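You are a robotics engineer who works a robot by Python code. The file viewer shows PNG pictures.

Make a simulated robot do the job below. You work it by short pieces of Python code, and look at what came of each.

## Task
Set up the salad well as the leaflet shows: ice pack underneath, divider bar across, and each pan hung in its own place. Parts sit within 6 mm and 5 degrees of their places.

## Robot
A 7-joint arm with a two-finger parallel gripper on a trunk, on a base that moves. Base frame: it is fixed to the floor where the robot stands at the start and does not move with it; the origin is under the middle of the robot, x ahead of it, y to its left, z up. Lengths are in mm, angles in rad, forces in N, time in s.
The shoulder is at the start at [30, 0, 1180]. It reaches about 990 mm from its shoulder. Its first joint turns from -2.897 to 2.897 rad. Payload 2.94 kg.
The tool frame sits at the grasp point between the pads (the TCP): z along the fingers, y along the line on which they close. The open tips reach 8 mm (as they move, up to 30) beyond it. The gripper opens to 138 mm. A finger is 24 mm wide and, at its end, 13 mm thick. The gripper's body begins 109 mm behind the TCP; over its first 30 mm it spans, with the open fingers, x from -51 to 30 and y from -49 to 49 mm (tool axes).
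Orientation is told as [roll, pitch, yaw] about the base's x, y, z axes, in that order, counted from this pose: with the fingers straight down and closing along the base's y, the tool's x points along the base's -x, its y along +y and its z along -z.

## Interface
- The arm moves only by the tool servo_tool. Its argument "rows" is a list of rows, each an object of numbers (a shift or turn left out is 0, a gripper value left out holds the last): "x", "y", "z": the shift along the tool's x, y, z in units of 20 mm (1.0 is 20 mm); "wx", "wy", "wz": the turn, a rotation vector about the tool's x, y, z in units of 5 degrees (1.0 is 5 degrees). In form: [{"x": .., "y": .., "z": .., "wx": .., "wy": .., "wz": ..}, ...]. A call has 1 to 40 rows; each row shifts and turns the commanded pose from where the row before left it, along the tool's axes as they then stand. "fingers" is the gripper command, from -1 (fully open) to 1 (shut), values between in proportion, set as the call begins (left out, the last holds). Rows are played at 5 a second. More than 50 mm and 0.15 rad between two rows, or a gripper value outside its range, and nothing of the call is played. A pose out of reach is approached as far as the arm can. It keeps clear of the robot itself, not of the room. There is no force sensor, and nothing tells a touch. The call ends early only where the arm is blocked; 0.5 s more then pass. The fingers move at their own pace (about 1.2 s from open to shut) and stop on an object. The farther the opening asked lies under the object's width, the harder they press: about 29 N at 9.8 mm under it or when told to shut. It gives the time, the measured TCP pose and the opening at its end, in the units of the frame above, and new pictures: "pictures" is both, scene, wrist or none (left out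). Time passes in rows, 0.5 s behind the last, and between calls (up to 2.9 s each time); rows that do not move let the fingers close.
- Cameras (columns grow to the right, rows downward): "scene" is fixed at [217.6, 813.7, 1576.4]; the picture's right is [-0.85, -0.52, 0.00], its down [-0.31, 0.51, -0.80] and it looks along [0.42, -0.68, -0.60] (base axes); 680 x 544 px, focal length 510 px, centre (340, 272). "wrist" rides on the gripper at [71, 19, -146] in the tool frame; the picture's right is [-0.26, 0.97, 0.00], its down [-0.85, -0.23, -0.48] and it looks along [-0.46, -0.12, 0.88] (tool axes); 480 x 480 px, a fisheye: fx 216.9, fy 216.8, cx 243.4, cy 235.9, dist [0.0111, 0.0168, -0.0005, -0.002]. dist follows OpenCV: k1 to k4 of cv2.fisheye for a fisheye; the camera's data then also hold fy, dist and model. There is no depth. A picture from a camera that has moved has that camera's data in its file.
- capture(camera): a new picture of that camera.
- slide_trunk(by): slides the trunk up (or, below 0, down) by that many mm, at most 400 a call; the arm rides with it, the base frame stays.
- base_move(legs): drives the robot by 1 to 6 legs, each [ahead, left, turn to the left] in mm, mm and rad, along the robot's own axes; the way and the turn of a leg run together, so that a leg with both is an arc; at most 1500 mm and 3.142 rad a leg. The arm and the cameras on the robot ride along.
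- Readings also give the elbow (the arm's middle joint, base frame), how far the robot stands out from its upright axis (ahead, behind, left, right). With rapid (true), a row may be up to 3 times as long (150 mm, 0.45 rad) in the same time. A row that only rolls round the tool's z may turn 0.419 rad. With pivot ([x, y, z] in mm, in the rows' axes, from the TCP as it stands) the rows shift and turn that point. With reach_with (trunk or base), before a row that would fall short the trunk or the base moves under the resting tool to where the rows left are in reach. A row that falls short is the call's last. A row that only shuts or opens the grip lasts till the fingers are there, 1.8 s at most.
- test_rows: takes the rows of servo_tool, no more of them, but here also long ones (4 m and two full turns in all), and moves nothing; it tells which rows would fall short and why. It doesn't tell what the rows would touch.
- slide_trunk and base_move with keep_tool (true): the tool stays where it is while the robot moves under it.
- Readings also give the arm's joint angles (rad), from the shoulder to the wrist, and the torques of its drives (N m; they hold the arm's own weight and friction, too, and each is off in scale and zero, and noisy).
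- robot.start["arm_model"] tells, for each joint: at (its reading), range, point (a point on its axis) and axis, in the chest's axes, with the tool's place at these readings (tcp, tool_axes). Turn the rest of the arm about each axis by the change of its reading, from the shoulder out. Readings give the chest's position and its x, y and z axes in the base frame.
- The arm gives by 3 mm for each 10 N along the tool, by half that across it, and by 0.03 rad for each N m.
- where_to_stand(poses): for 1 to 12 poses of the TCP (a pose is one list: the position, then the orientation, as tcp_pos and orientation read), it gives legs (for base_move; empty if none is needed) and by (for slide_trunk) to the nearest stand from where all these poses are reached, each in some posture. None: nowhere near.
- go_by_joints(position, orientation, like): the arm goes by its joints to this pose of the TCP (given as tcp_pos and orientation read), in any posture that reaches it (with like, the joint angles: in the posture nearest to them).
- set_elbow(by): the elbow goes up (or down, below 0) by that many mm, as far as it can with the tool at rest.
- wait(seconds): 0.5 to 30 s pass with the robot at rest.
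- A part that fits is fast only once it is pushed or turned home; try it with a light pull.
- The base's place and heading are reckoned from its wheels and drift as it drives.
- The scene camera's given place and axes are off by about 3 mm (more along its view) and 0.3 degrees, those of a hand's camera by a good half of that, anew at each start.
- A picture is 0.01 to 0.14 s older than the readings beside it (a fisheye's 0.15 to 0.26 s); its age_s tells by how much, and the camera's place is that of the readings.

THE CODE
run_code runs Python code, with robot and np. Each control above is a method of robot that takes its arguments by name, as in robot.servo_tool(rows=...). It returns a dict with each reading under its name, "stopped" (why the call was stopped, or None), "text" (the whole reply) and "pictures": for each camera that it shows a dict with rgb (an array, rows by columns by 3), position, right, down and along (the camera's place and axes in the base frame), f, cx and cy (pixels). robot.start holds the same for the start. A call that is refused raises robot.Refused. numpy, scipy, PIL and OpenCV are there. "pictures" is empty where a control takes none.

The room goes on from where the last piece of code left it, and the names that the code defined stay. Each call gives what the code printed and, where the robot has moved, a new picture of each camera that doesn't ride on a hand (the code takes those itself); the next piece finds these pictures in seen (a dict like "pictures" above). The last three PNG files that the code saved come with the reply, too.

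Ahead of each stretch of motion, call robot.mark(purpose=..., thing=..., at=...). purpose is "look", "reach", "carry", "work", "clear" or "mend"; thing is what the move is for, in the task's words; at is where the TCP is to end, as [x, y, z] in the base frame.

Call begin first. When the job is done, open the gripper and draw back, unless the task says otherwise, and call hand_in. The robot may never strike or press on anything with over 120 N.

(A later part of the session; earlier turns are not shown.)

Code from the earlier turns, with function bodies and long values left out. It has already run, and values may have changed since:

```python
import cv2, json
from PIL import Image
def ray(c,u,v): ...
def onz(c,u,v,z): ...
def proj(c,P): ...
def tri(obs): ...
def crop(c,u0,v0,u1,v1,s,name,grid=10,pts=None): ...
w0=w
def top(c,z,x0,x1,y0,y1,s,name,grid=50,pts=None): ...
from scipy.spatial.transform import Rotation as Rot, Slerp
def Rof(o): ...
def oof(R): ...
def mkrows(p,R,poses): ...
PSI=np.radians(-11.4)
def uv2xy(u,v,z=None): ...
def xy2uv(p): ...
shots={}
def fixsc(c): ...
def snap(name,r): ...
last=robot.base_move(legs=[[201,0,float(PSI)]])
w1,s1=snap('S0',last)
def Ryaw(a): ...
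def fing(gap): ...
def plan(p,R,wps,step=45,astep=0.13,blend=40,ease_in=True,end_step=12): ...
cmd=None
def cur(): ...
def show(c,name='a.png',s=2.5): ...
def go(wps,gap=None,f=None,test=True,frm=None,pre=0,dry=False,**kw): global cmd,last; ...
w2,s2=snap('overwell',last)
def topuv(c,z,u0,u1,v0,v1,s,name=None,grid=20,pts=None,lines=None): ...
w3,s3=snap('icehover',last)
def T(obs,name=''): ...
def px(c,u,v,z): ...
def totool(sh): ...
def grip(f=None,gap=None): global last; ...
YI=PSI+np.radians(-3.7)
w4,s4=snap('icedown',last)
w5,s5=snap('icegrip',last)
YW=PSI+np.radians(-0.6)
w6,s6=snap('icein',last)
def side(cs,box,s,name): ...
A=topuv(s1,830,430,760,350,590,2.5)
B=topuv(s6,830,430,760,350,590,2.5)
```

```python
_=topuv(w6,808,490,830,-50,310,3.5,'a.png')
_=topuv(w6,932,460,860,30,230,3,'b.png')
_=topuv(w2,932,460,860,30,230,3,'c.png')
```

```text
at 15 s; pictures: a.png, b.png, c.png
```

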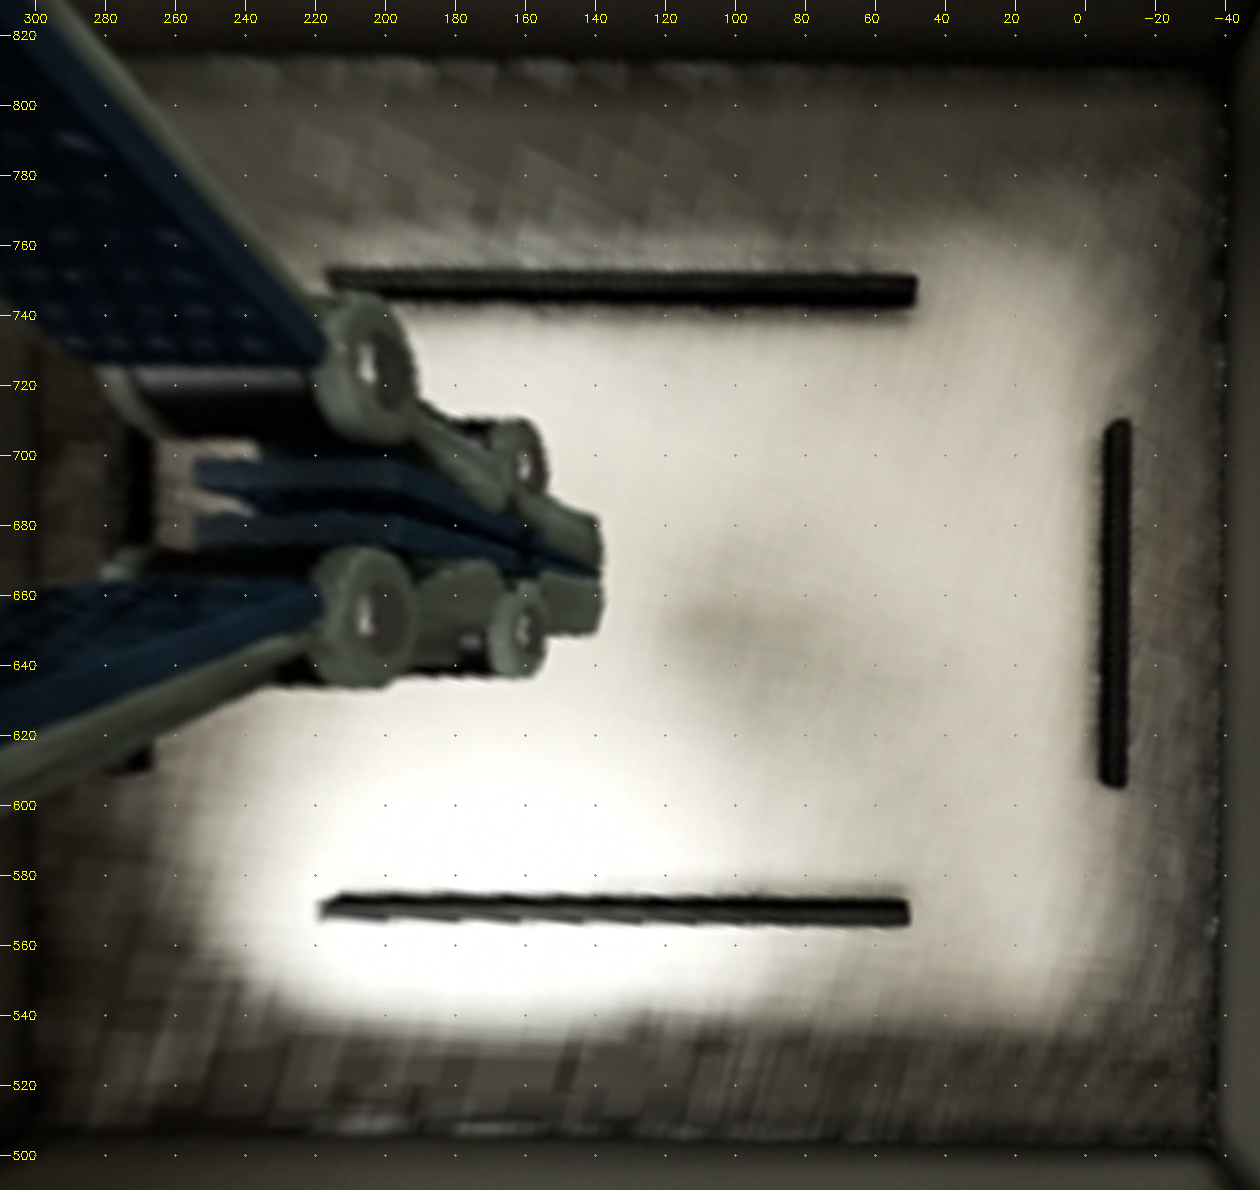

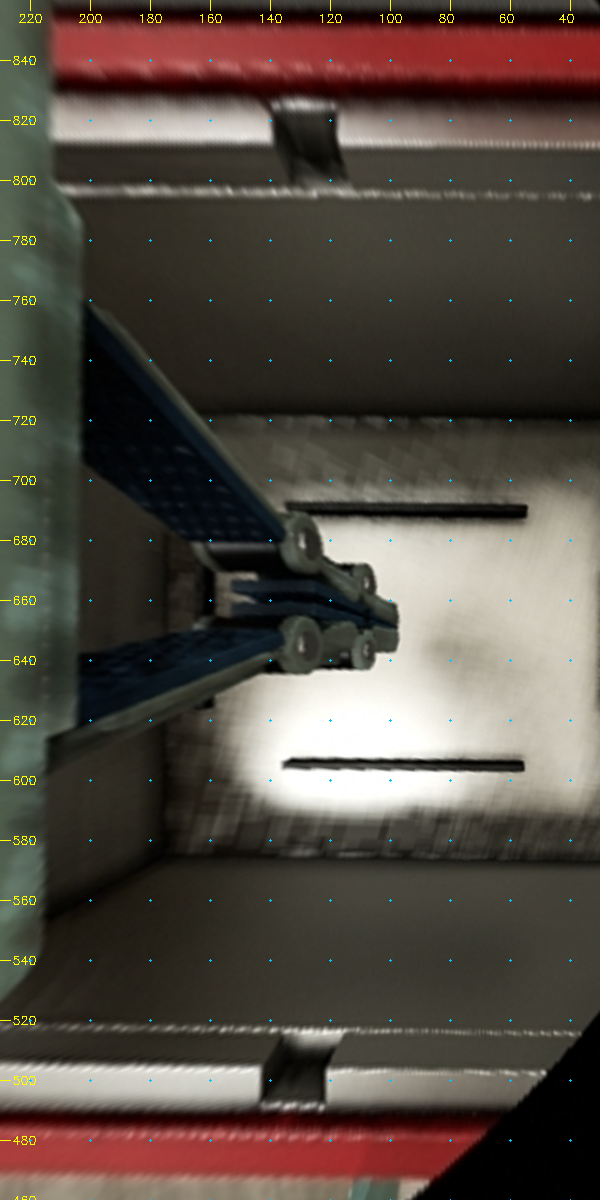

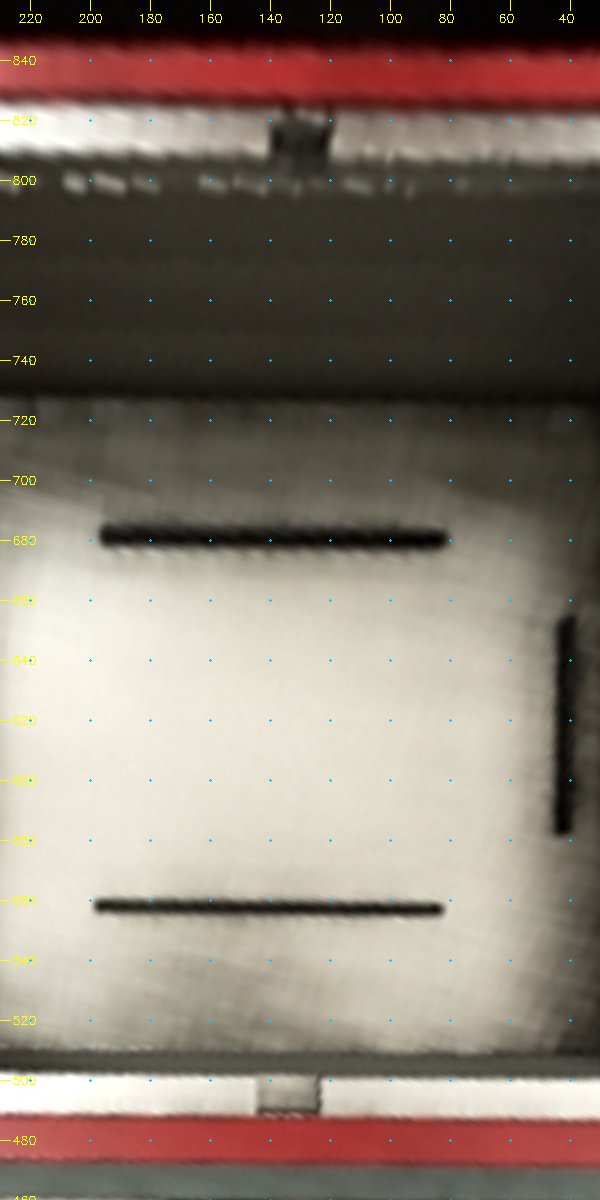

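```python
from scipy.optimize import least_squares
from scipy.ndimage import map_coordinates, gaussian_filter1d
# nominal mount from the mean of shots
cts=[totool(shots[n]) for n in shots]
Rm=Rot.from_matrix([np.stack([c['right'],c['down'],c['along']],1) for c in cts]).mean().as_matrix()
pm=np.mean([c['position'] for c in cts],0)
print('mount',pm,Rm.round(4).tolist())
for n,c in zip(shots,cts): print(n,c['position']-pm,np.degrees(Rot.from_matrix(np.stack([c['right'],c['down'],c['along']],1)@Rm.T).as_rotvec()).round(2).tolist())
def camR(c):
    M=np.stack([c['right'],c['down'],c['along']],1); U,_,Vt=np.linalg.svd(M); return U@Vt
def corr(c,m,e=None):
    """apply mount correction m (tool axes: dx,dy,dz mm, rx,ry,rz mrad) and per-shot error e (base axes)"""
    Rc=camR(c); Rt=Rc@Rm.T
    pos=np.array(c['position'],float)+Rt@m[:3]; Rn=Rt@Rot.from_rotvec(np.array(m[3:6])*1e-3).as_matrix()@Rm
    if e is not None: pos=pos+e[:3]; Rn=Rot.from_rotvec(np.array(e[3:6])*1e-3).as_matrix()@Rn
    d=dict(c); d['position']=pos; d['right'],d['down'],d['along']=Rn.T
    return d
# mask of the gripper in the wrist picture
def gmask(gap):
    m=np.ones((480,480),np.uint8)
    cv2.fillPoly(m,[np.int32([[0,480],[45,400],[76,340],[135,334],[315,310],[395,294],[412,300],[460,380],[480,480]])],0)
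    yy,xx=np.mgrid[:480,:480]; m[np.hypot(xx-243.4,yy-235.9)>245]=0
    if gap>120: P=[[[155,226],[172,252],[158,282],[138,320],[142,345],[108,348],[82,305],[110,255]],[[324,182],[345,180],[382,195],[428,222],[424,280],[398,305],[352,312],[368,265],[326,220]]]
    elif gap>36: P=[[[210,202],[222,232],[208,280],[190,340],[142,345],[148,260],[172,222]],[[265,186],[288,185],[310,195],[334,225],[356,315],[312,325],[288,268]]]
    else: P=[[[212,200],[268,186],[290,200],[304,235],[346,318],[150,342],[174,255]]]
    for p in P: cv2.fillPoly(m,[np.int32(p)],0)
    return m
def W2B(wp,a,b,z):
    c,s=np.cos(PSI+wp[2]*1e-3),np.sin(PSI+wp[2]*1e-3); o=uv2xy(wp[0],wp[1])
    return np.stack([o[0]+c*a-s*b,o[1]+s*a+c*b,z+0*a+0*b],-1)
def chan(c,kind):
    im=c['rgb'].astype(float)
    if kind=='lum': return im[...,1]
    if kind=='red': return im[...,0]-0.5*(im[...,1]+im[...,2])
def findedge(c,img,P,Pout,Pt,sign,rng=3.0,thr=10,mask=None):
    """P edge points, Pout points 1mm to the outside, Pt 1mm along; returns ok, target px, normals"""
    p=proj(c,P); t=proj(c,Pt)-p; t/=np.linalg.norm(t,axis=1)[:,None]; n=np.stack([-t[:,1],t[:,0]],1)
    n*=np.sign(np.sum(n*(proj(c,Pout)-p),1))[:,None]
    s=np.arange(-rng-1,rng+1.01,0.25)
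    prof=0
    for k in (-1.5,-0.75,0,0.75,1.5):
        q=p[:,None,:]+s[None,:,None]*n[:,None,:]+k*t[:,None,:]
        prof=prof+map_coordinates(img,[q[...,1],q[...,0]],order=1,mode='nearest')/5
    g=sign*gaussian_filter1d(prof,2.0,axis=1,order=1,mode='nearest')*4
    g[:,:4]=-1e9; g[:,-4:]=-1e9
    i=np.argmax(g,1); r=np.arange(len(p)); ok=(g[r,i]>thr)&(i>4)&(i<len(s)-5)
    i=np.clip(i,5,len(s)-6); den=g[r,i-1]-2*g[r,i]+g[r,i+1]; off=np.clip(0.5*(g[r,i-1]-g[r,i+1])/np.where(abs(den)>1e-6,den,-1),-1,1)
    q=p+(s[i]+off*0.25)[:,None]*n
    H,Wd=img.shape; ok&=(p[:,0]>4)&(p[:,0]<Wd-5)&(p[:,1]>4)&(p[:,1]<H-5)
    if mask is not None: ok&=mask[np.clip(p[:,1].astype(int),0,H-1),np.clip(p[:,0].astype(int),0,Wd-1)]>0
    return ok,q,n
G=dict(A1=182.,B1=197.,A2=167.,B2=181.,A3=153.,B3=166.,Zr=937.,Zl=932.,N=10.5,Sa=86.,Sb=136.,Zf=806.,Zs=813.,Sw=4.5)
def welledges(G,camab):
    """list of (name, a,b,z arrays, outward (da,db), channel, sign)"""
    E=[]
    for ax in (0,1):
      for sg in (-1,1):
        h=lambda k:G[('A' if ax==0 else 'B')+k]
        L=150 if ax==0 else 138
        t=np.linspace(-L,L,26); t=t[abs(t)>16] if ax==0 else t
        def add(nm,d,z,ch,sign,t=t):
            a,b=(sg*d+0*t,t) if ax==0 else (t,sg*d+0*t)
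            E.append((f'{nm}{ax}{sg:+d}',a,b,z+0*t,(sg,0) if ax==0 else (0,sg),ch,sign))
        add('ledge',h('3'),G['Zl'],'lum',1)
        add('redin',h('2'),G['Zl'] if sg*camab[ax]<165+15*ax else G['Zr'],'lum',-1)
        add('redout',h('1'),G['Zr'],'red',-1)
        S=G['Sa'] if ax==0 else G['Sb']; ts=np.linspace(-1,1,9)*(70 if ax==0 else 42)
        add('stripin',S,G['Zf'] if sg*camab[ax]<85+50*ax else G['Zs'],'lum',-1,ts)
        add('stripout',S+G['Sw'],G['Zs'] if sg*camab[ax]<85+50*ax else G['Zf'],'lum',1,ts)
    return E
def camab(c,wp):
    d=np.array(c['position'][:2])-uv2xy(wp[0],wp[1]); cs,s=np.cos(PSI+wp[2]*1e-3),np.sin(PSI+wp[2]*1e-3)
    return np.array([cs*d[0]+s*d[1],-s*d[0]+cs*d[1]])
def floorvis(c,wp,G,a,b,z):
    ca=camab(c,wp); f=(G['Zl']-z)/(c['position'][2]-z)
    return (abs(a+(ca[0]-a)*f)<G['A3']-6)&(abs(b+(ca[1]-b)*f)<G['B3']-6)
def measure_well(c,wp,G,mask,rng=3,only=None):
    out=[]; ca=camab(c,wp)
    for k,(nm,a,b,z,o,ch,sg) in enumerate(welledges(G,ca)):
        if only is not None and not only(nm): continue
        ok,q,n=findedge(c,chan(c,ch),W2B(wp,a,b,z),W2B(wp,a+o[0],b+o[1],z),W2B(wp,a+abs(o[1]),b+abs(o[0]),z),sg,rng=rng,mask=mask)
        if nm.startswith('strip'): ok&=floorvis(c,wp,G,a,b,z)
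        if ok.sum()>=2: out.append((k,nm,ok,q[ok],n[ok]))
    return ca,out
def res_well(c,wp,G,meas):
    ca,out=meas; E=welledges(G,ca); r=[]
    for k,nm,ok,q,n in out:
        _,a,b,z,*_=E[k]; r.append(np.sum((proj(c,W2B(wp,a[ok],b[ok],z[ok]))-q)*n,1))
    return r
names=['S0','overwell','icein']; keys=[k for k in G if k!='N']
ctn=dict(w0); ctn['position']=pm; ctn['right'],ctn['down'],ctn['along']=Rm.T
tips=[((12,-69.1,8),(156.3,230.6)),((-12,-69.1,8),(168,252.5)),((12,69.1,8),(327.3,186.3)),((-12,69.1,8),(330,213.5))]
m=np.zeros(6); wp=np.array([657,132,-10.]); es={n:np.zeros(6) for n in names}
for it in range(4):
    meas={n:measure_well(corr(shots[n]['w'],m,es[n]),wp,G,gmask(shots[n]['gap']),rng=3 if it<2 else 2) for n in names}
    def unpack(x):
        g=dict(G); g.update(zip(keys,x[9:9+len(keys)])); return x[:6],x[6:9],g,{n:x[9+len(keys)+6*i:15+len(keys)+6*i] for i,n in enumerate(names)}
    def fun(x):
        m_,wp_,g,e=unpack(x); r=[]
        for n in names:
            r+= [q/1.0 for q in res_well(corr(shots[n]['w'],m_,e[n]),wp_,g,meas[n])]; r.append(e[n]/[.4,.4,.4,1,1,1])
        r.append(m_/[2,2,2,4,4,4]); r.append([(g['Sw']-4.5)/1,(g['Zs']-g['Zf']-7)/2])
        cc=corr(ctn,m_)
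        for P,q in tips: r.append((proj(cc,np.array(P,float))-q)/0.7)
        return np.concatenate(r)
    x0=np.concatenate([m,wp,[G[k] for k in keys]]+[es[n] for n in names])
    sol=least_squares(fun,x0,loss='soft_l1',f_scale=0.7); m,wp,G,es=unpack(sol.x)
print('m',m,'wp',wp,{k:round(v,1) for k,v in G.items()}); print(es)
for n in names:
    r=res_well(corr(shots[n]['w'],m,es[n]),wp,G,meas[n]); print(n,[(o[1],len(q),round(float(np.median(q)),1)) for o,q in zip(meas[n][1],r)])
cc=corr(ctn,m)
for P,q in tips: print(proj(cc,np.array(P,float))-q)
for z in (24,27,30): print(z,onz(cc,207.5,207.5,z),onz(cc,216.3,231,z),onz(cc,269,191.3,z),'closed',onz(cc,237.5,200.3,z))
```

```text
mount [  70.5   20.  -146.6] [[-0.2629, -0.8483, -0.4596], [0.9648, -0.2312, -0.1252], [0.0, -0.4764, 0.8793]]
start [-0.3  0.9  0.7] [-0.05, 0.09, 0.04]
S0 [-1.2 -1.5  0.6] [-0.03, 0.14, -0.2]
overwell [ 0.6 -0.2  1.1] [0.09, -0.13, -0.07]
icehover [0.1 0.  0.2] [0.04, -0.01, 0.07]
icedown [ 0.3  0.4 -0.7] [-0.07, -0.06, 0.09]
icegrip [ 0.4  0.5 -0.7] [-0.02, -0.05, 0.1]
icein [ 0.1 -0.2 -1.1] [0.04, 0.02, -0.03]
m [-4.4 -0.3  3.3 -0.2  2.4 -1.4] wp [658.1 133.3  -9.9] {'A1': np.float64(180.6), 'B1': np.float64(195.6), 'A2': np.float64(165.8), 'B2': np.float64(180.6), 'A3': np.float64(152.4), 'B3': np.float64(167.2), 'Zr': np.float64(935.9), 'Zl': np.float64(930.1), 'N': 10.5, 'Sa': np.float64(82.9), 'Sb': np.float64(133.2), 'Zf': np.float64(808.4), 'Zs': np.float64(817.4), 'Sw': np.float64(5.4)}
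{'S0': array([-0.1, -0.1, -0. , -0.4, -0. , -0. ]), 'overwell': array([ 0.4,  0.5, -0.4,  0.4,  0.1,  0.1]), 'icein': array([-0.2, -0.2,  0.5, -0.1,  0.5,  0.2])}
S0 [('ledge0-1', 16, 0.0), ('redin0-1', 24, 0.1), ('redout0-1', 24, 0.1), ('stripin0-1', 9, -0.1), ('stripout0-1', 9, -0.0), ('ledge0+1', 8, 0.5), ('redin0+1', 7, -0.1), ('redout0+1', 8, -0.1), ('ledge1-1', 14, 0.1), ('redin1-1', 20, 0.2), ('redout1-1', 26, -0.2), ('ledge1+1', 26, 0.2), ('redin1+1', 26, -0.0), ('redout1+1', 26, -0.1), ('stripin1+1', 9, -0.1), ('stripout1+1', 7, -0.1)]
overwell [('ledge0-1', 24, -0.2), ('redin0-1', 24, 0.1), ('redout0-1', 24, 0.1), ('stripin0-1', 9, 0.0), ('stripout0-1', 9, -0.0), ('ledge0+1', 24, 0.4), ('redin0+1', 24, -0.2), ('redout0+1', 24, -0.1), ('stripin0+1', 9, 0.2), ('stripout0+1', 9, 0.2), ('ledge1-1', 19, -0.2), ('redin1-1', 18, -0.2), ('redout1-1', 14, 0.4), ('stripin1-1', 9, -0.0), ('stripout1-1', 8, -0.2), ('ledge1+1', 14, -0.1), ('redin1+1', 14, -0.0), ('redout1+1', 13, 0.2), ('stripin1+1', 9, -0.0), ('stripout1+1', 9, -0.0)]
icein [('ledge0-1', 13, -0.1), ('redin0-1', 14, -0.6), ('redout0-1', 14, 0.4), ('stripin0-1', 9, -0.1), ('stripout0-1', 9, 0.2), ('ledge0+1', 14, 0.2), ('redin0+1', 13, -0.1), ('redout0+1', 11, -0.3), ('stripin0+1', 7, 0.0), ('stripout0+1', 7, -0.3), ('stripin1-1', 9, 0.2), ('stripout1-1', 9, 0.0)]
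[ 0.1 -1.1]
[0.  0.9]
[-1.1  0. ]
[-0.6  1.4]
24 [ 12.8 -25.7  24. ] [-10.  -25.4  24. ] [13.  26.5 24. ] closed [12.1  0.  24. ]
27 [ 11.9 -26.5  27. ] [-11.3 -26.2  27. ] [12.1 26.6 27. ] closed [11.2 -0.3 27. ]
30 [ 10.9 -27.3  30. ] [-12.7 -27.   30. ] [11.1 26.7 30. ] closed [10.2 -0.7 30. ]
at 15 s; pictures: none, as the robot has not moved
```

```python
C=lambda n: corr(shots[n]['w'],m,es.get(n))
c2,c3,c4=C('overwell'),C('icehover'),C('icedown')
hs=[T([(c3,222,161.5),(c2,398.8,113.3)],'h front R top'),T([(c3,240,157.5),(c2,405.7,113.6)],'h front L top'),T([(c3,240.5,236.3),(c2,400.2,157.6)],'h back R top'),T([(c3,256,233.5),(c2,406.6,157)],'h back L top')]
T([(c3,223,158.5),(c2,392.5,113)],'h front R bot')
# height of the pack's top by photo-consistency of the rib pattern
for z in (824,826,828,830,832,834):
    ims=[topuv(c,z,475,540,405,535,3,grid=0)[...,2].astype(float) for c in (c2,c3,c4)]
    ims=[cv2.GaussianBlur(i,(0,0),2)-cv2.GaussianBlur(i,(0,0),7) for i in ims]
    print(z,[round(float(np.corrcoef(ims[i].ravel(),ims[j].ravel())[0,1]),2) for i,j in((0,1),(0,2),(1,2))])
# scene camera against the well
def corrs(c,e):
    d=dict(c); Rn=Rot.from_rotvec(np.array(e[3:6])*1e-3).as_matrix()@camR(c); d['position']=np.array(c['position'])+e[:3]; d['right'],d['down'],d['along']=Rn.T; return d
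esn=np.zeros(6); hp=[(hs[0],(278.0,385.5)),(hs[1],(271.3,390.6)),(hs[2],(250.5,359.8)),(hs[3],(243.3,363.8))]
for it in range(4):
    ms=measure_well(corrs(s1,esn),wp,G,None,rng=3 if it<2 else 1.5,only=lambda n:not n.startswith('strip') or n[-3:] in('0+1','1-1'))
    f=lambda e: np.concatenate(res_well(corrs(s1,e),wp,G,ms)+[e/[5,5,5,8,8,8]]+[(proj(corrs(s1,e),P)-q)*1.5 for P,q in hp])
    esn=least_squares(f,esn,loss='soft_l1',f_scale=.5).x
print('scene corr',esn,[(o[1],len(q),round(float(np.median(q)),1)) for o,q in zip(ms[1],res_well(corrs(s1,esn),wp,G,ms))],[proj(corrs(s1,esn),P)-q for P,q in hp])
def tcp_from_cam(n):
    c=shots[n]['w']; Rt=camR(c)@Rm.T; return np.array(c['position'])-Rt@pm,Rt
p_,R_=tcp_from_cam('icehover'); sS=corrs(s3,esn)
for z in (22,26,30): print(z,[proj(sS,p_+R_@np.array([x,y,z])) for x,y in ((12,-26.2),(-12,-26.2),(12,39),(12,26.2))])
print('seen (273.7,354.5) (265.7,348.5) (245,373.5)')
p_,R_=tcp_from_cam('icein')
crop(corrs(s6,esn),325,220,385,290,14,'a.png',pts=[p_+R_@np.array([x,y,z]) for x,y,z in((-12,13,24),(-12,-13,24),(12,13,24),(-12,0,24))])
```

```text
h front R top [549.8 459.6 849.6] [[-0.2, -0.5], [0.1, 0.3]]
h front L top [551.3 478.  849.2] [[-0.2, -0.6], [0.1, 0.3]]
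h back R top [636.6 452.6 852. ] [[0.2, 0.4], [-0.1, -0.2]]
h back L top [637.8 470.3 852. ] [[0.0, 0.1], [-0.0, -0.0]]
h front R bot [549.3 459.  829.5] [[-0.2, -0.4], [0.1, 0.3]]
824 [0.34, 0.19, 0.82]
826 [0.39, 0.2, 0.8]
828 [0.42, 0.21, 0.77]
830 [0.45, 0.21, 0.74]
832 [0.48, 0.2, 0.7]
834 [0.49, 0.2, 0.66]
scene corr [ 0.6 -0.8 -5.2 -2.1  2.3 -2.4] [('ledge0-1', 17, 0.3), ('redin0-1', 24, 0.1), ('redout0-1', 24, -0.2), ('ledge0+1', 24, 0.3), ('redin0+1', 24, -0.1), ('redout0+1', 24, -0.1), ('stripin0+1', 8, 0.1), ('stripout0+1', 8, 0.7), ('ledge1-1', 26, 0.1), ('redin1-1', 26, -0.2), ('redout1-1', 19, 0.1), ('stripin1-1', 9, 0.5), ('stripout1-1', 9, 0.9), ('ledge1+1', 18, 0.4), ('redin1+1', 26, 0.4), ('redout1+1', 26, -0.5)] [array([ 0.7, -0.6]), array([-0.8, -0.1]), array([ 0.4, -1.8]), array([-0.2, -1.1])]
22 [array([273.6, 351.3]), array([265.1, 344.6]), array([244.3, 370.8]), array([250.3, 366.8])]
26 [array([273.7, 352.9]), array([265.3, 346.2]), array([244.6, 372.4]), array([250.5, 368.4])]
30 [array([273.9, 354.5]), array([265.5, 347.8]), array([244.8, 373.9]), array([250.7, 370. ])]
seen (273.7,354.5) (265.7,348.5) (245,373.5)
at 15 s; pictures: a.png
```

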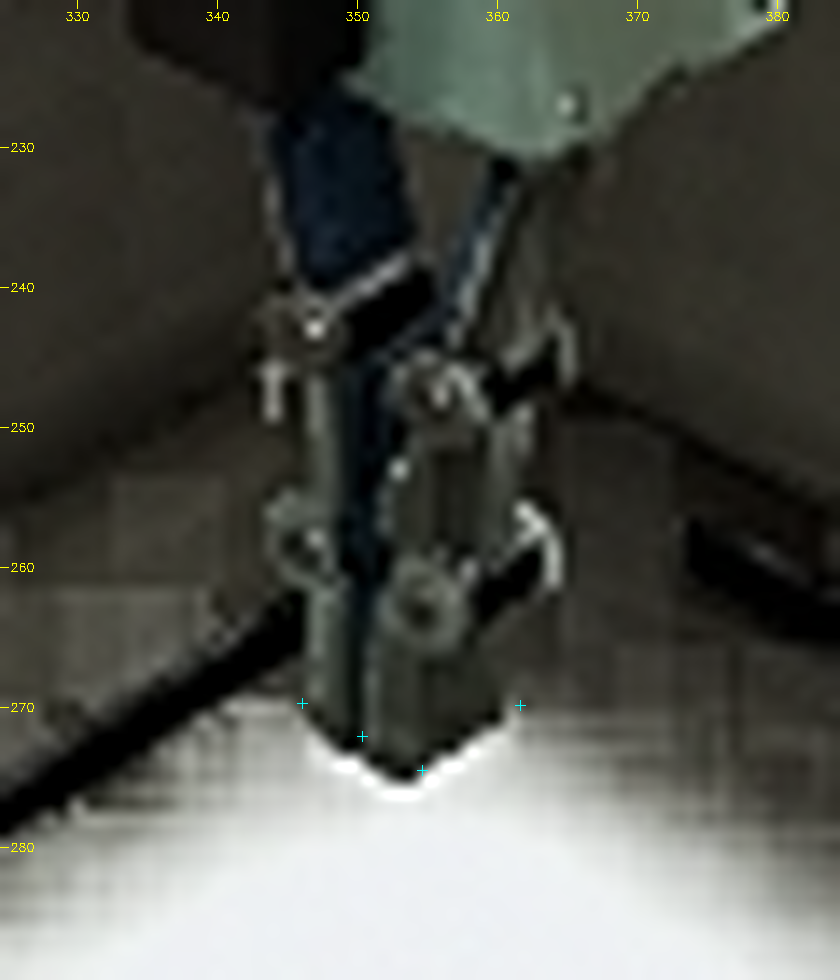

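```python
A=topuv(corrs(s1,esn),828,450,740,375,570,2,grid=0); B=topuv(corrs(s6,esn),828,450,740,375,570,2,grid=0)
g=lambda i: cv2.GaussianBlur(i[...,2].astype(np.float32)-i[...,0],(0,0),1.5)
_,M=cv2.findTransformECC(g(A),g(B),np.eye(2,3,dtype=np.float32),cv2.MOTION_EUCLIDEAN,(3,200,1e-7))
c_old=np.array([(570-465.1)*2,(740-593.6)*2,1]); c_new=M@c_old
ui,vi=740-c_new[1]/2,570-c_new[0]/2; dy=-np.degrees(np.arctan2(M[1,0],M[0,0]))
print(ui,vi,dy)
YI=PSI+np.radians(-3.4+dy)
robot.mark(purpose='mend',thing='ice pack',at=uv2xy(ui,vi,857).tolist())
go([(uv2xy(657,132,1020),Ryaw(YW+np.pi/2)),(uv2xy(ui,vi,1020),Ryaw(YI)),(uv2xy(ui,vi,857),Ryaw(YI))],frm=cmd,gap=44,step=45,blend=60,end_step=7)
w7,s7=snap('icedown2',last); show(w7)
crop(corrs(s7,esn),215,330,305,410,12,'b.png')
_=topuv(corr(w7,m),828,450,740,375,570,4,'c.png',pts=[xy2uv(tcp_from_cam('icedown2')[0])])
```

```text
596.4109940540045 461.7591765135527 2.6479948
23 rows; t 19.7 stopped None tcp [676.4 335.6 857.3] uv [596.7 462.7 857.3] err [0.5 0.8 0.3] aerr deg [0.01, 0.06, -0.28] gap 44.0
 q [-1.028, 0.96, -0.223, 1.443, 0.267, 0.768, 0.717] tq [-0.61, -21.07, -2.09, -5.78, -0.02, 0.01, 0.0] chest [199.0, -19.1, 1179.6]
at 20 s; pictures: scene, a.png, b.png, c.png
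```

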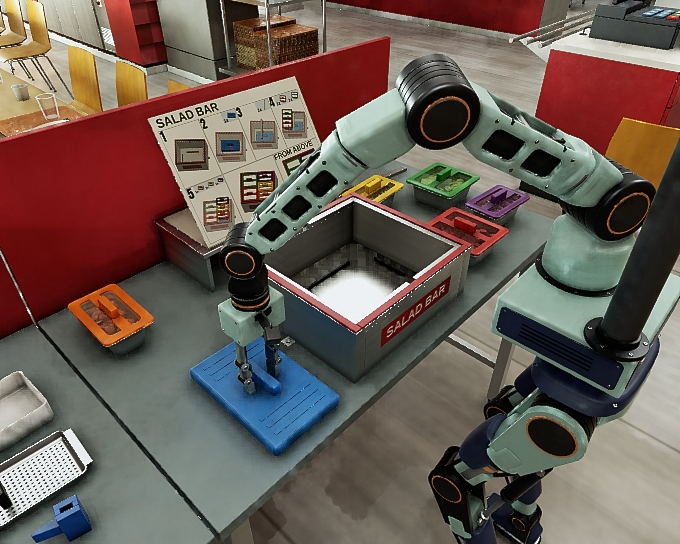

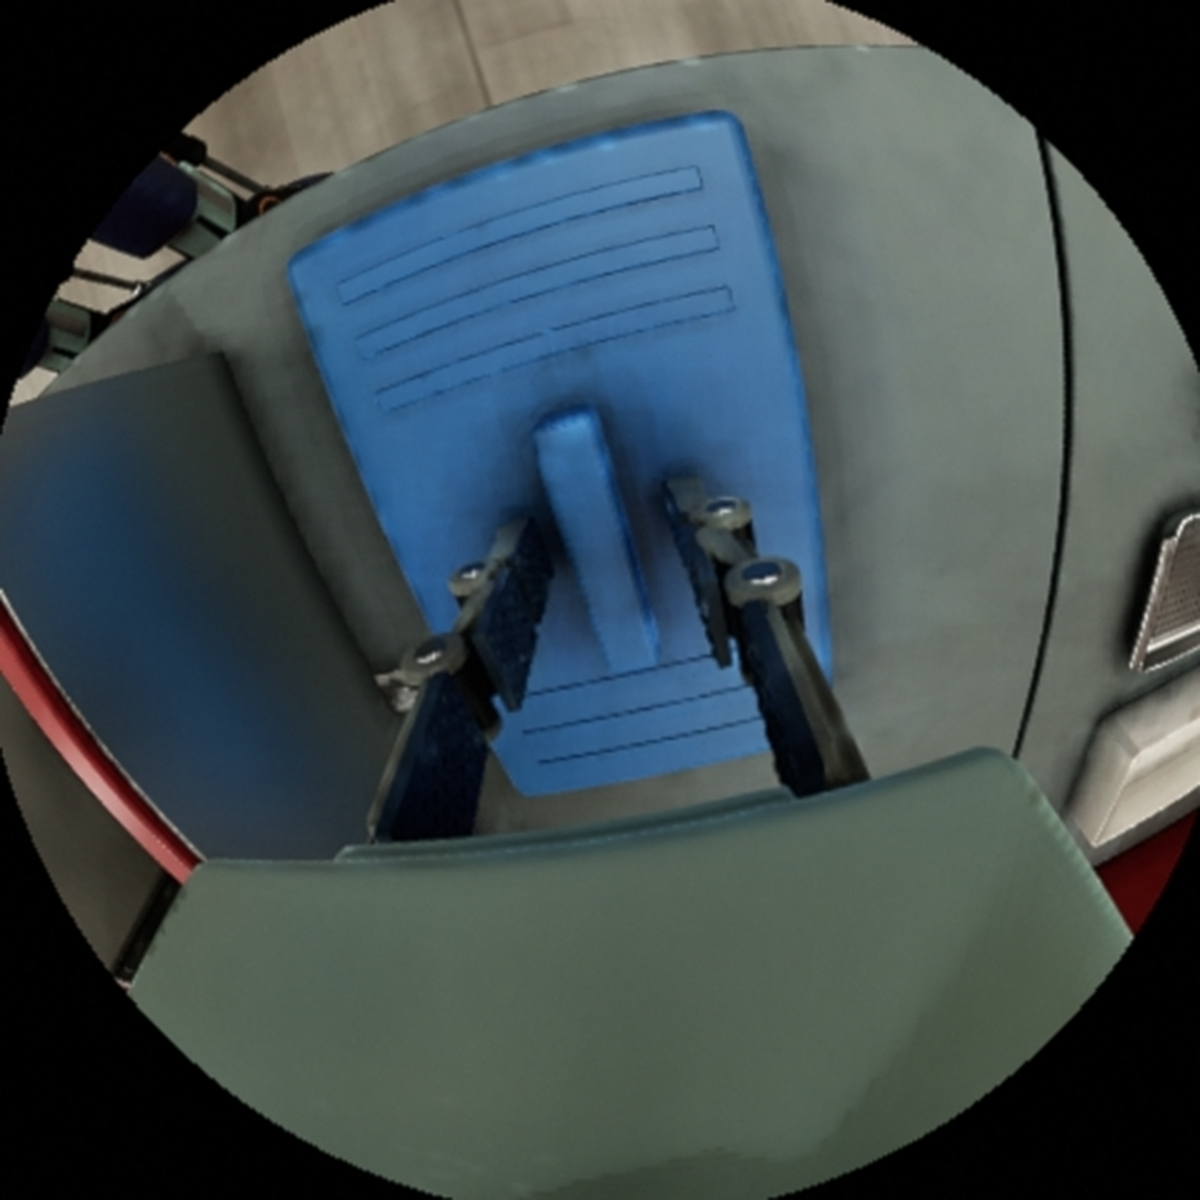

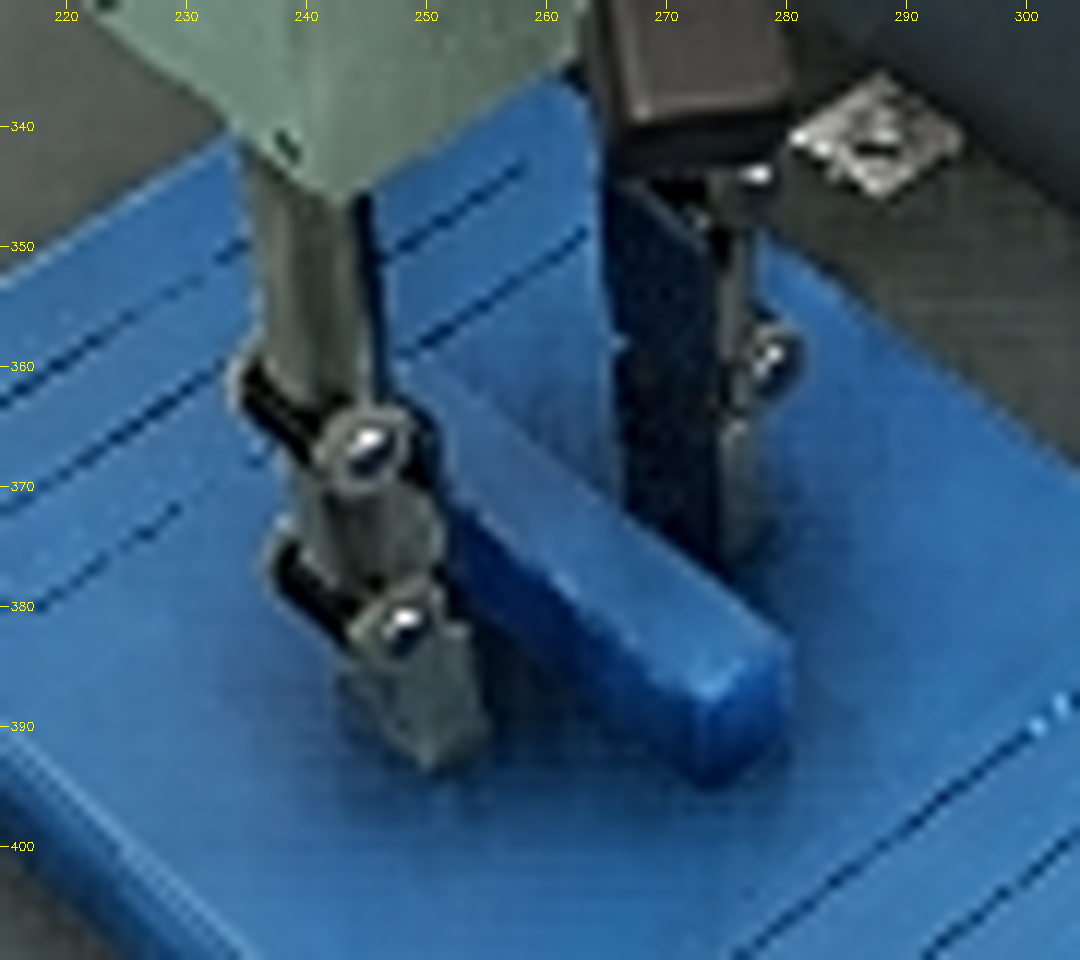

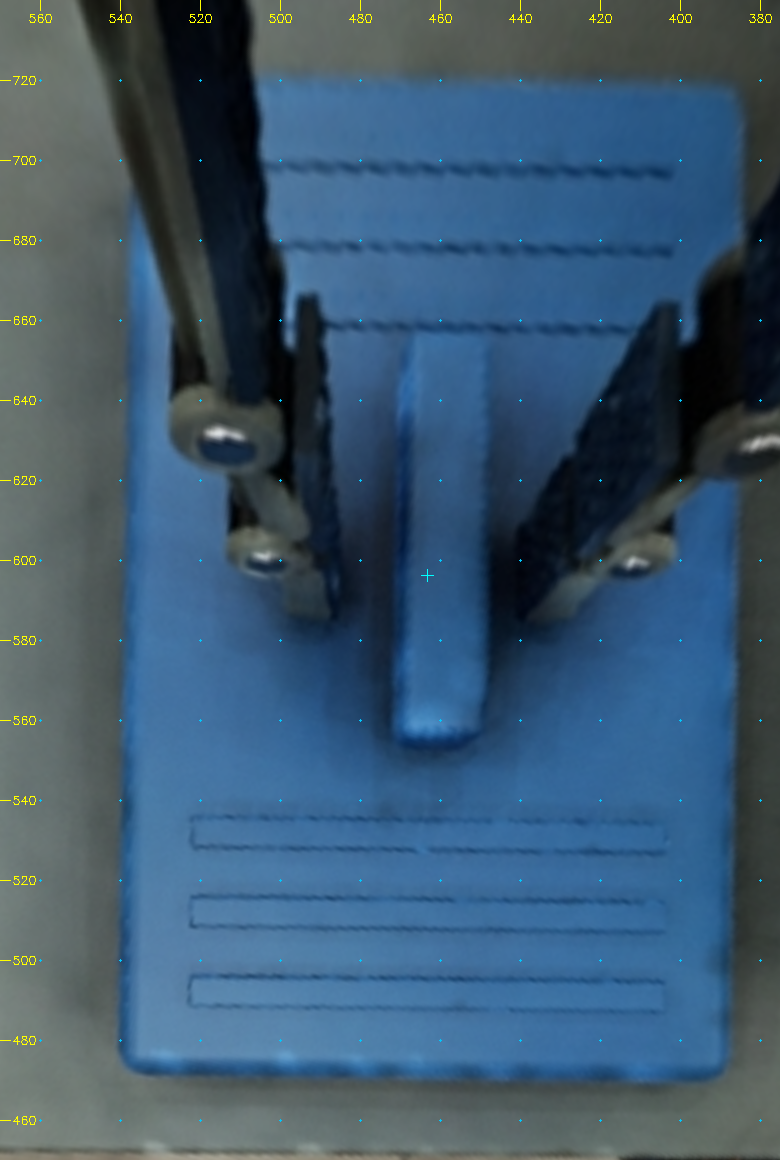

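```python
def grip(f=None,gap=None,n=4):
    global last
    last=robot.servo_tool(rows=[dict(x=0.0)]*n,fingers=f if f is not None else fing(gap))
    p,R=cur(); print('grip t',last['time_s'],'gap',last['finger_gap'],'uv',xy2uv(p),'stopped',last['stopped'],'tq',last['joint torques'])
grip(1.0,n=5)
w8,s8=snap('icegrip2',last)
robot.mark(purpose='carry',thing='ice pack',at=uv2xy(658,133,866).tolist())
go([(uv2xy(ui,vi,882),Ryaw(YI))],frm=cmd,step=8,end_step=8,astep=0.03)
w9,s9=snap('icelift',last)
side([w8,w9],(140,60,340,320),3.5,'a.png')
side([s8,s9],(215,320,305,410),8,'b.png')
```

```text
grip t 21.3 gap 19.8 uv [596.5 462.1 856.9] stopped None tq [-1.09, -21.95, -1.93, -7.53, 0.17, -0.23, 0.03]
4 rows; t 23.3 stopped None tcp [674.9 336.  882.9] uv [595.2 462.8 882.9] err [-1.   1.2  0.9] aerr deg [0.02, 0.11, -0.28] gap 19.8
 q [-1.037, 0.908, -0.232, 1.461, 0.255, 0.803, 0.724] tq [-0.3, -27.53, -3.08, -9.22, -0.02, 0.07, -0.02] chest [199.1, -19.2, 1179.4]
at 23 s; pictures: scene, a.png, b.png
```

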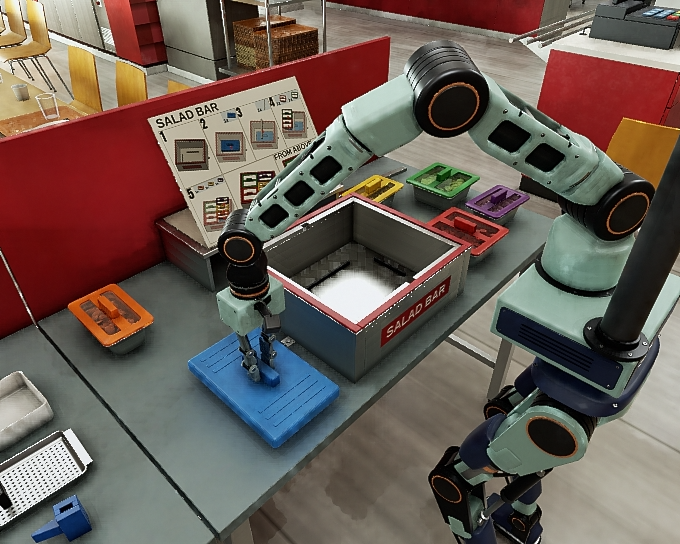

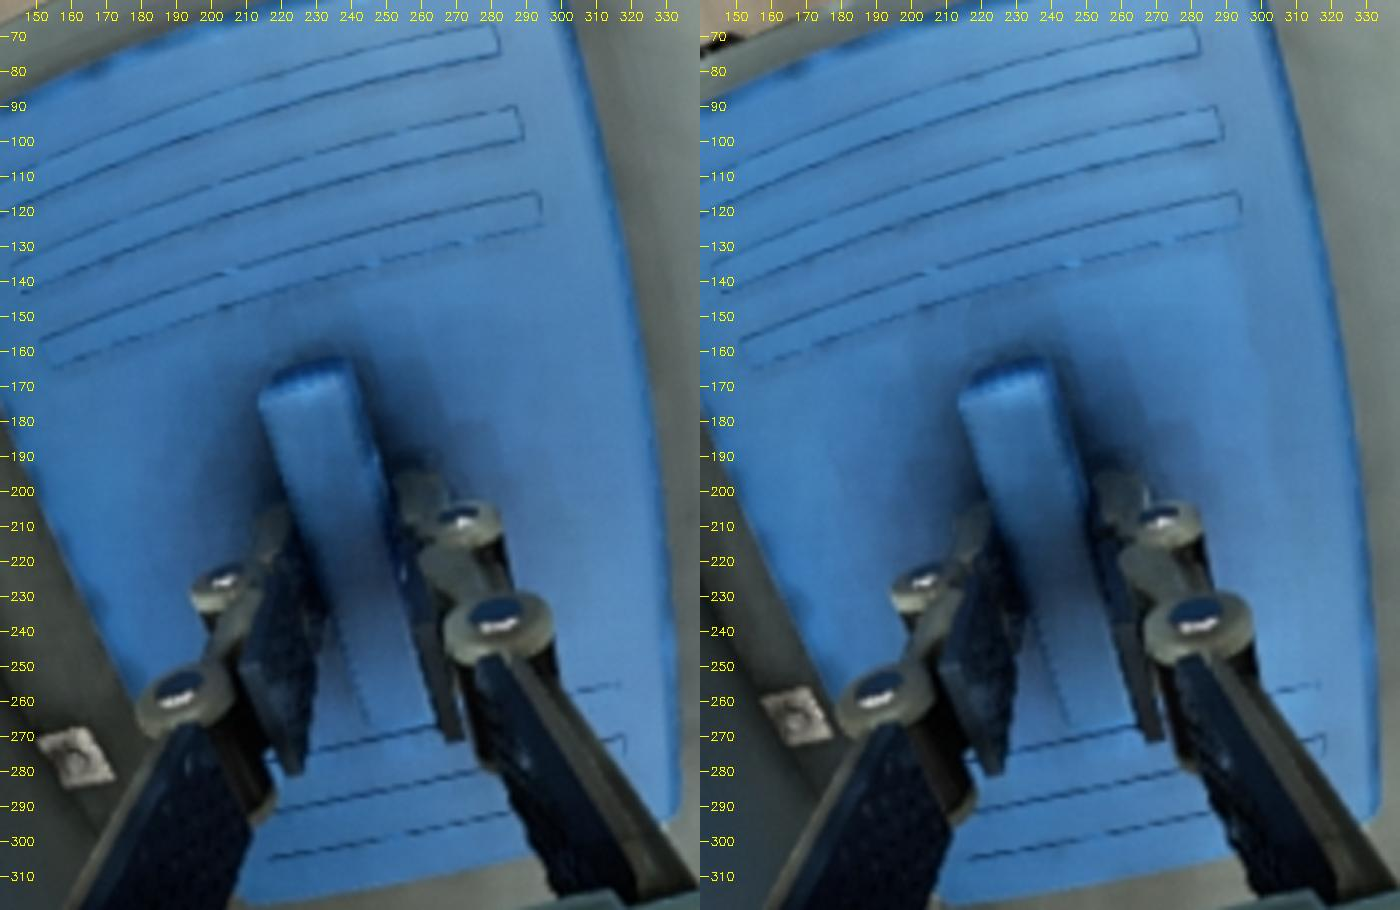

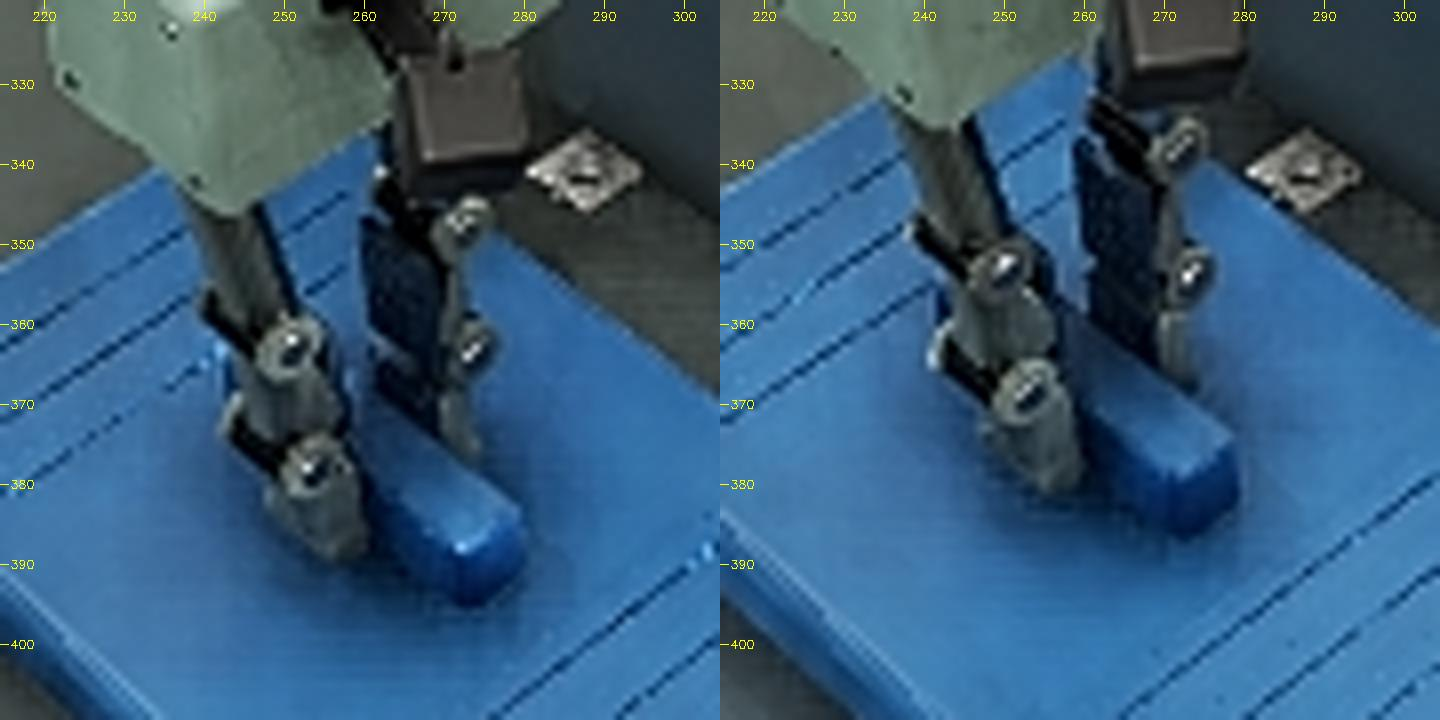

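```python
def plan(p,R,wps,step=45,astep=0.13,blend=40,acc=None,end_step=12,ease_in=True):
    acc=acc or step*0.4
    P=[np.array(p,float)]+[np.array(w[0],float) for w in wps]; Rr=[R]+[w[1] for w in wps]
    L=[max(np.linalg.norm(P[i+1]-P[i]),Rot.from_matrix(Rr[i].T@Rr[i+1]).magnitude()*step/astep,1e-6) for i in range(len(wps))]
    S=np.concatenate([[0],np.cumsum(L)]); sl=Slerp(S,Rot.from_matrix(Rr))
    def lin(s): return np.array([np.interp(s,S,[q[k] for q in P]) for k in range(3)])
    def at(s):
        b=min(blend,s,S[-1]-s)
        ss=np.clip(np.linspace(s-b,s+b,21) if b>0 else [s],0,S[-1])
        return np.mean([lin(t) for t in ss],0), sl(ss).mean().as_matrix()
    n=1
    while True:
        k=np.arange(n); v=np.minimum(step,np.minimum(acc*(k+1),end_step+min(acc,end_step*0.9)*(n-1-k)))
        if v.sum()>=S[-1]-1e-9: break
        n+=1
    s=np.cumsum(v)/v.sum()*S[-1]
    return [at(min(t,S[-1])) for t in s]
def slip(a,b,box=(150,60,300,185)):
    g=lambda c: (lambda i: cv2.GaussianBlur(i,(0,0),1)-cv2.GaussianBlur(i,(0,0),5))(c['rgb'][box[1]:box[3],box[0]:box[2]].astype(np.float32).mean(2))
    cc,M=cv2.findTransformECC(g(a),g(b),np.eye(2,3,dtype=np.float32),cv2.MOTION_AFFINE,(3,100,1e-6))
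    c=np.array([(box[2]-box[0])/2,(box[3]-box[1])/2,1]); print('cc %.2f'%cc,'shift px',(M@c-c[:2]).round(2).tolist(),'scale %.4f'%np.sqrt(np.linalg.det(M[:,:2])),'rot deg %.2f'%np.degrees((M[1,0]-M[0,1])/2))
slip(w8,w9)
go([(uv2xy(ui,vi,1018),Ryaw(YI))],frm=cmd,step=20,acc=5,end_step=5)
w10,s10=snap('icetop',last); slip(w8,w10)
```

```text
cc 0.96 shift px [0.22, -0.04] scale 0.9956 rot deg 0.21
10 rows; t 25.7 stopped None tcp [ 676.2  332.5 1020.3] uv [ 597.1  459.6 1020.3] err [ 0.3 -2.3  2.3] aerr deg [0.01, 0.06, -0.28] gap 19.8
 q [-1.052, 0.696, -0.265, 1.412, 0.194, 1.059, 0.764] tq [0.27, -26.27, -2.63, -10.58, 0.08, -0.04, -0.08] chest [199.2, -19.2, 1179.4]
cc 0.87 shift px [0.4, -0.11] scale 0.9927 rot deg 0.40
at 26 s; pictures: scene
```

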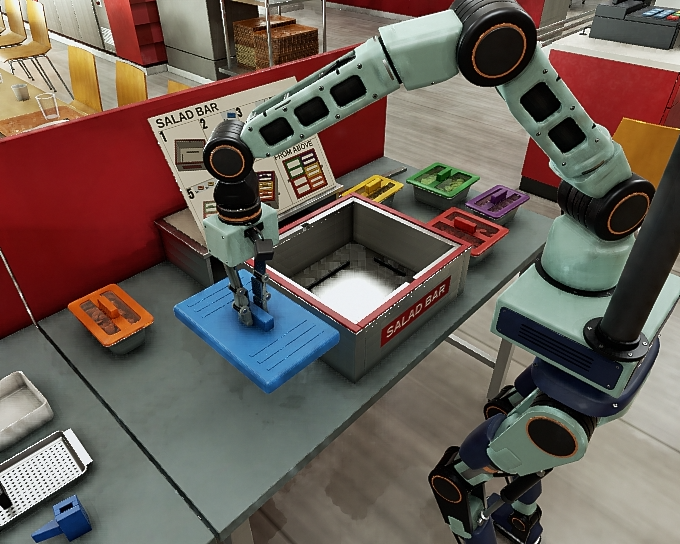

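```python
YW=PSI+wp[2]*1e-3
go([(uv2xy(658.1,134.3,1018),Ryaw(YW+np.pi/2)),(uv2xy(658.1,134.3,890),Ryaw(YW+np.pi/2))],frm=cmd,step=21,astep=0.11,acc=5,end_step=5,blend=45)
w11,s11=snap('icein2',last); show(w11); slip(w8,w11)
```

```text
26 rows; t 31.1 stopped None tcp [670.8   1.5 891.1] uv [657.3 134.1 891.1] err [-0.9 -0.1  1.1] aerr deg [0.06, -0.01, -0.51] gap 19.8
 q [-0.293, 0.63, -0.033, 1.993, 0.044, 0.517, -1.33] tq [0.35, -21.7, -0.55, -6.83, -0.09, 0.04, -0.05] chest [199.7, -19.7, 1179.4]
cc 0.83 shift px [2.36, -0.49] scale 0.9705 rot deg 1.36
at 31 s; pictures: scene, a.png
```

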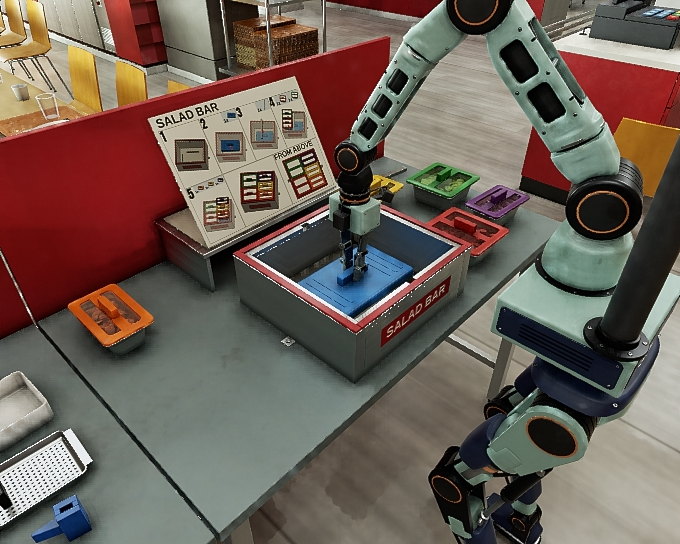

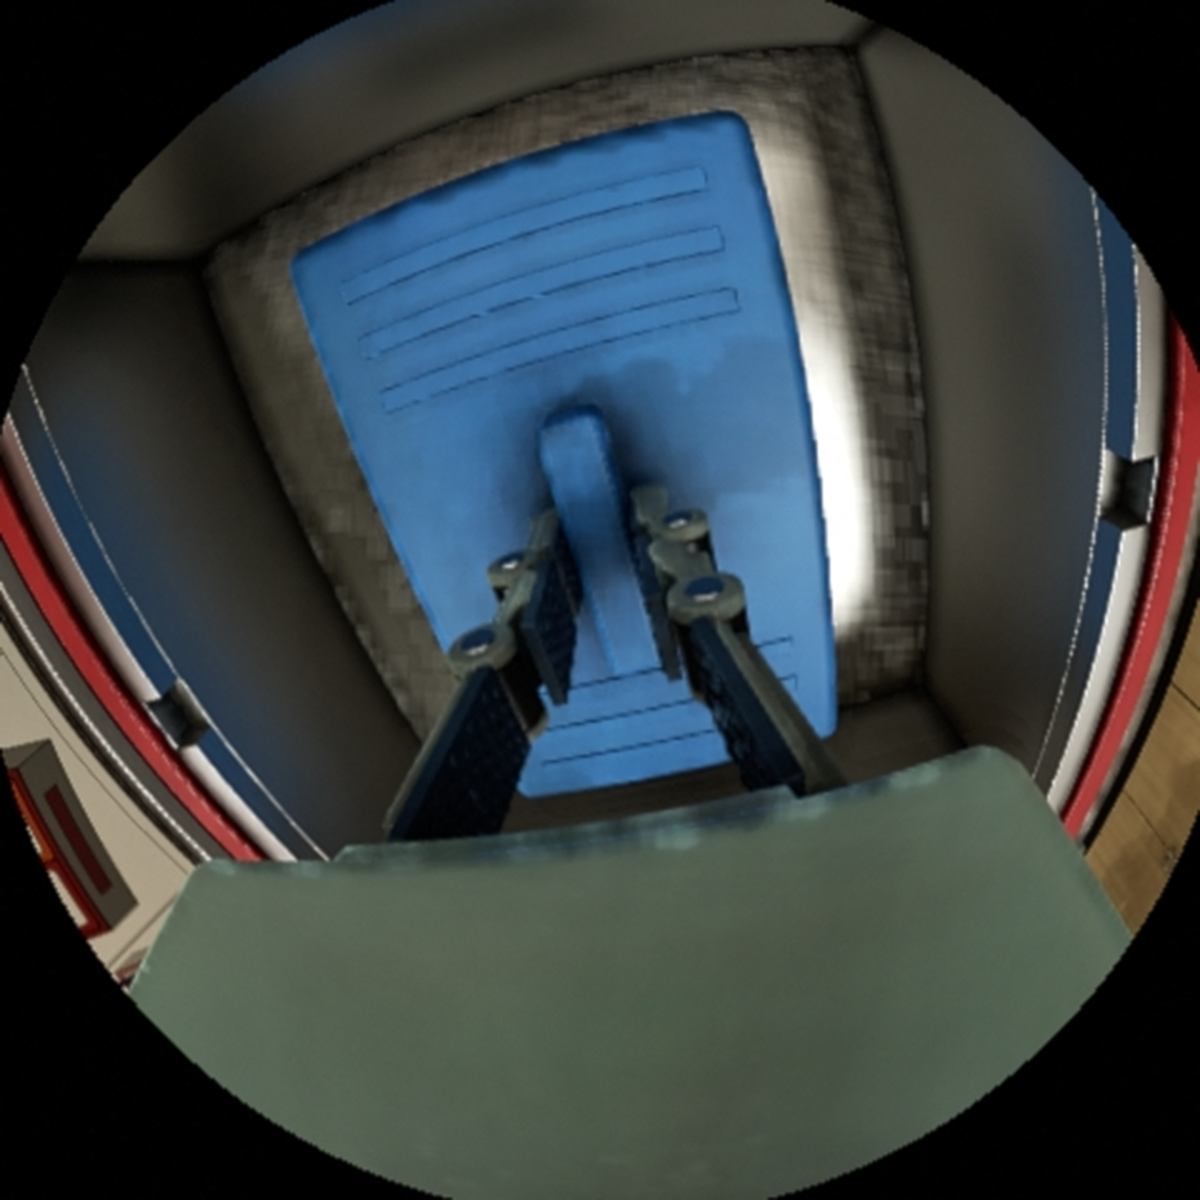

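```python
def fitwell(cs,wp0,masks,rngs=(3,2,1.5),only=None,dz=True,verbose=True):
    x=np.array([*wp0[:3],0.])
    def Gz(d):
        g=dict(G)
        for k in('Zr','Zl','Zf','Zs'): g[k]=G[k]+d
        return g
    for rng in rngs:
        ms=[measure_well(c,x[:3],Gz(x[3]),k,rng=rng,only=only) for c,k in zip(cs,masks)]
        f=lambda y: np.concatenate(sum([res_well(c,y[:3],Gz(y[3]),q) for c,q in zip(cs,ms)],[])+[(y-[*wp0[:3],0])/[20,20,50,1 if dz else .01]])
        x=least_squares(f,x,loss='soft_l1',f_scale=.5).x
    if verbose:
        for c,q in zip(cs,ms): print([(o[1],len(r),round(float(np.median(r)),1)) for o,r in zip(q[1],res_well(c,x[:3],Gz(x[3]),q))])
        print('well',x)
    return x
c11=corr(w11,m)
x=fitwell([c11],wp,[gmask(20)],only=lambda n:not n.startswith('strip'))
slip(w8,w11,box=(175,110,285,185))
p_,R_=tcp_from_cam('icein2'); print(xy2uv(p_))
zt=p_[2]-29.5
def rect(u,v,a,b,yaw=0):
    c,s=np.cos(yaw),np.sin(yaw); P=[(u+c*i*a-s*j*b,v+s*i*a+c*j*b) for i,j in((1,1),(1,-1),(-1,-1),(-1,1))]
    return [(P[i],P[(i+1)%4]) for i in range(4)]
_=topuv(c11,zt,560,760,-20,290,4,'a.png',lines=rect(wp[0],wp[1],75,125,wp[2]*1e-3)+rect(wp[0],wp[1],G['Sa'],G['Sb'],wp[2]*1e-3))
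```

```text
[('ledge0-1', 12, 0.2), ('redin0-1', 14, -0.6), ('redout0-1', 12, 0.3), ('ledge0+1', 11, 0.1), ('redin0+1', 11, -0.1), ('redout0+1', 9, -0.0)]
well [657.8 132.7 -12.2  -2.6]
cc 0.88 shift px [0.82, -0.1] scale 0.9958 rot deg 0.56
[658.8 134.5 890. ]
at 31 s; pictures: a.png
```

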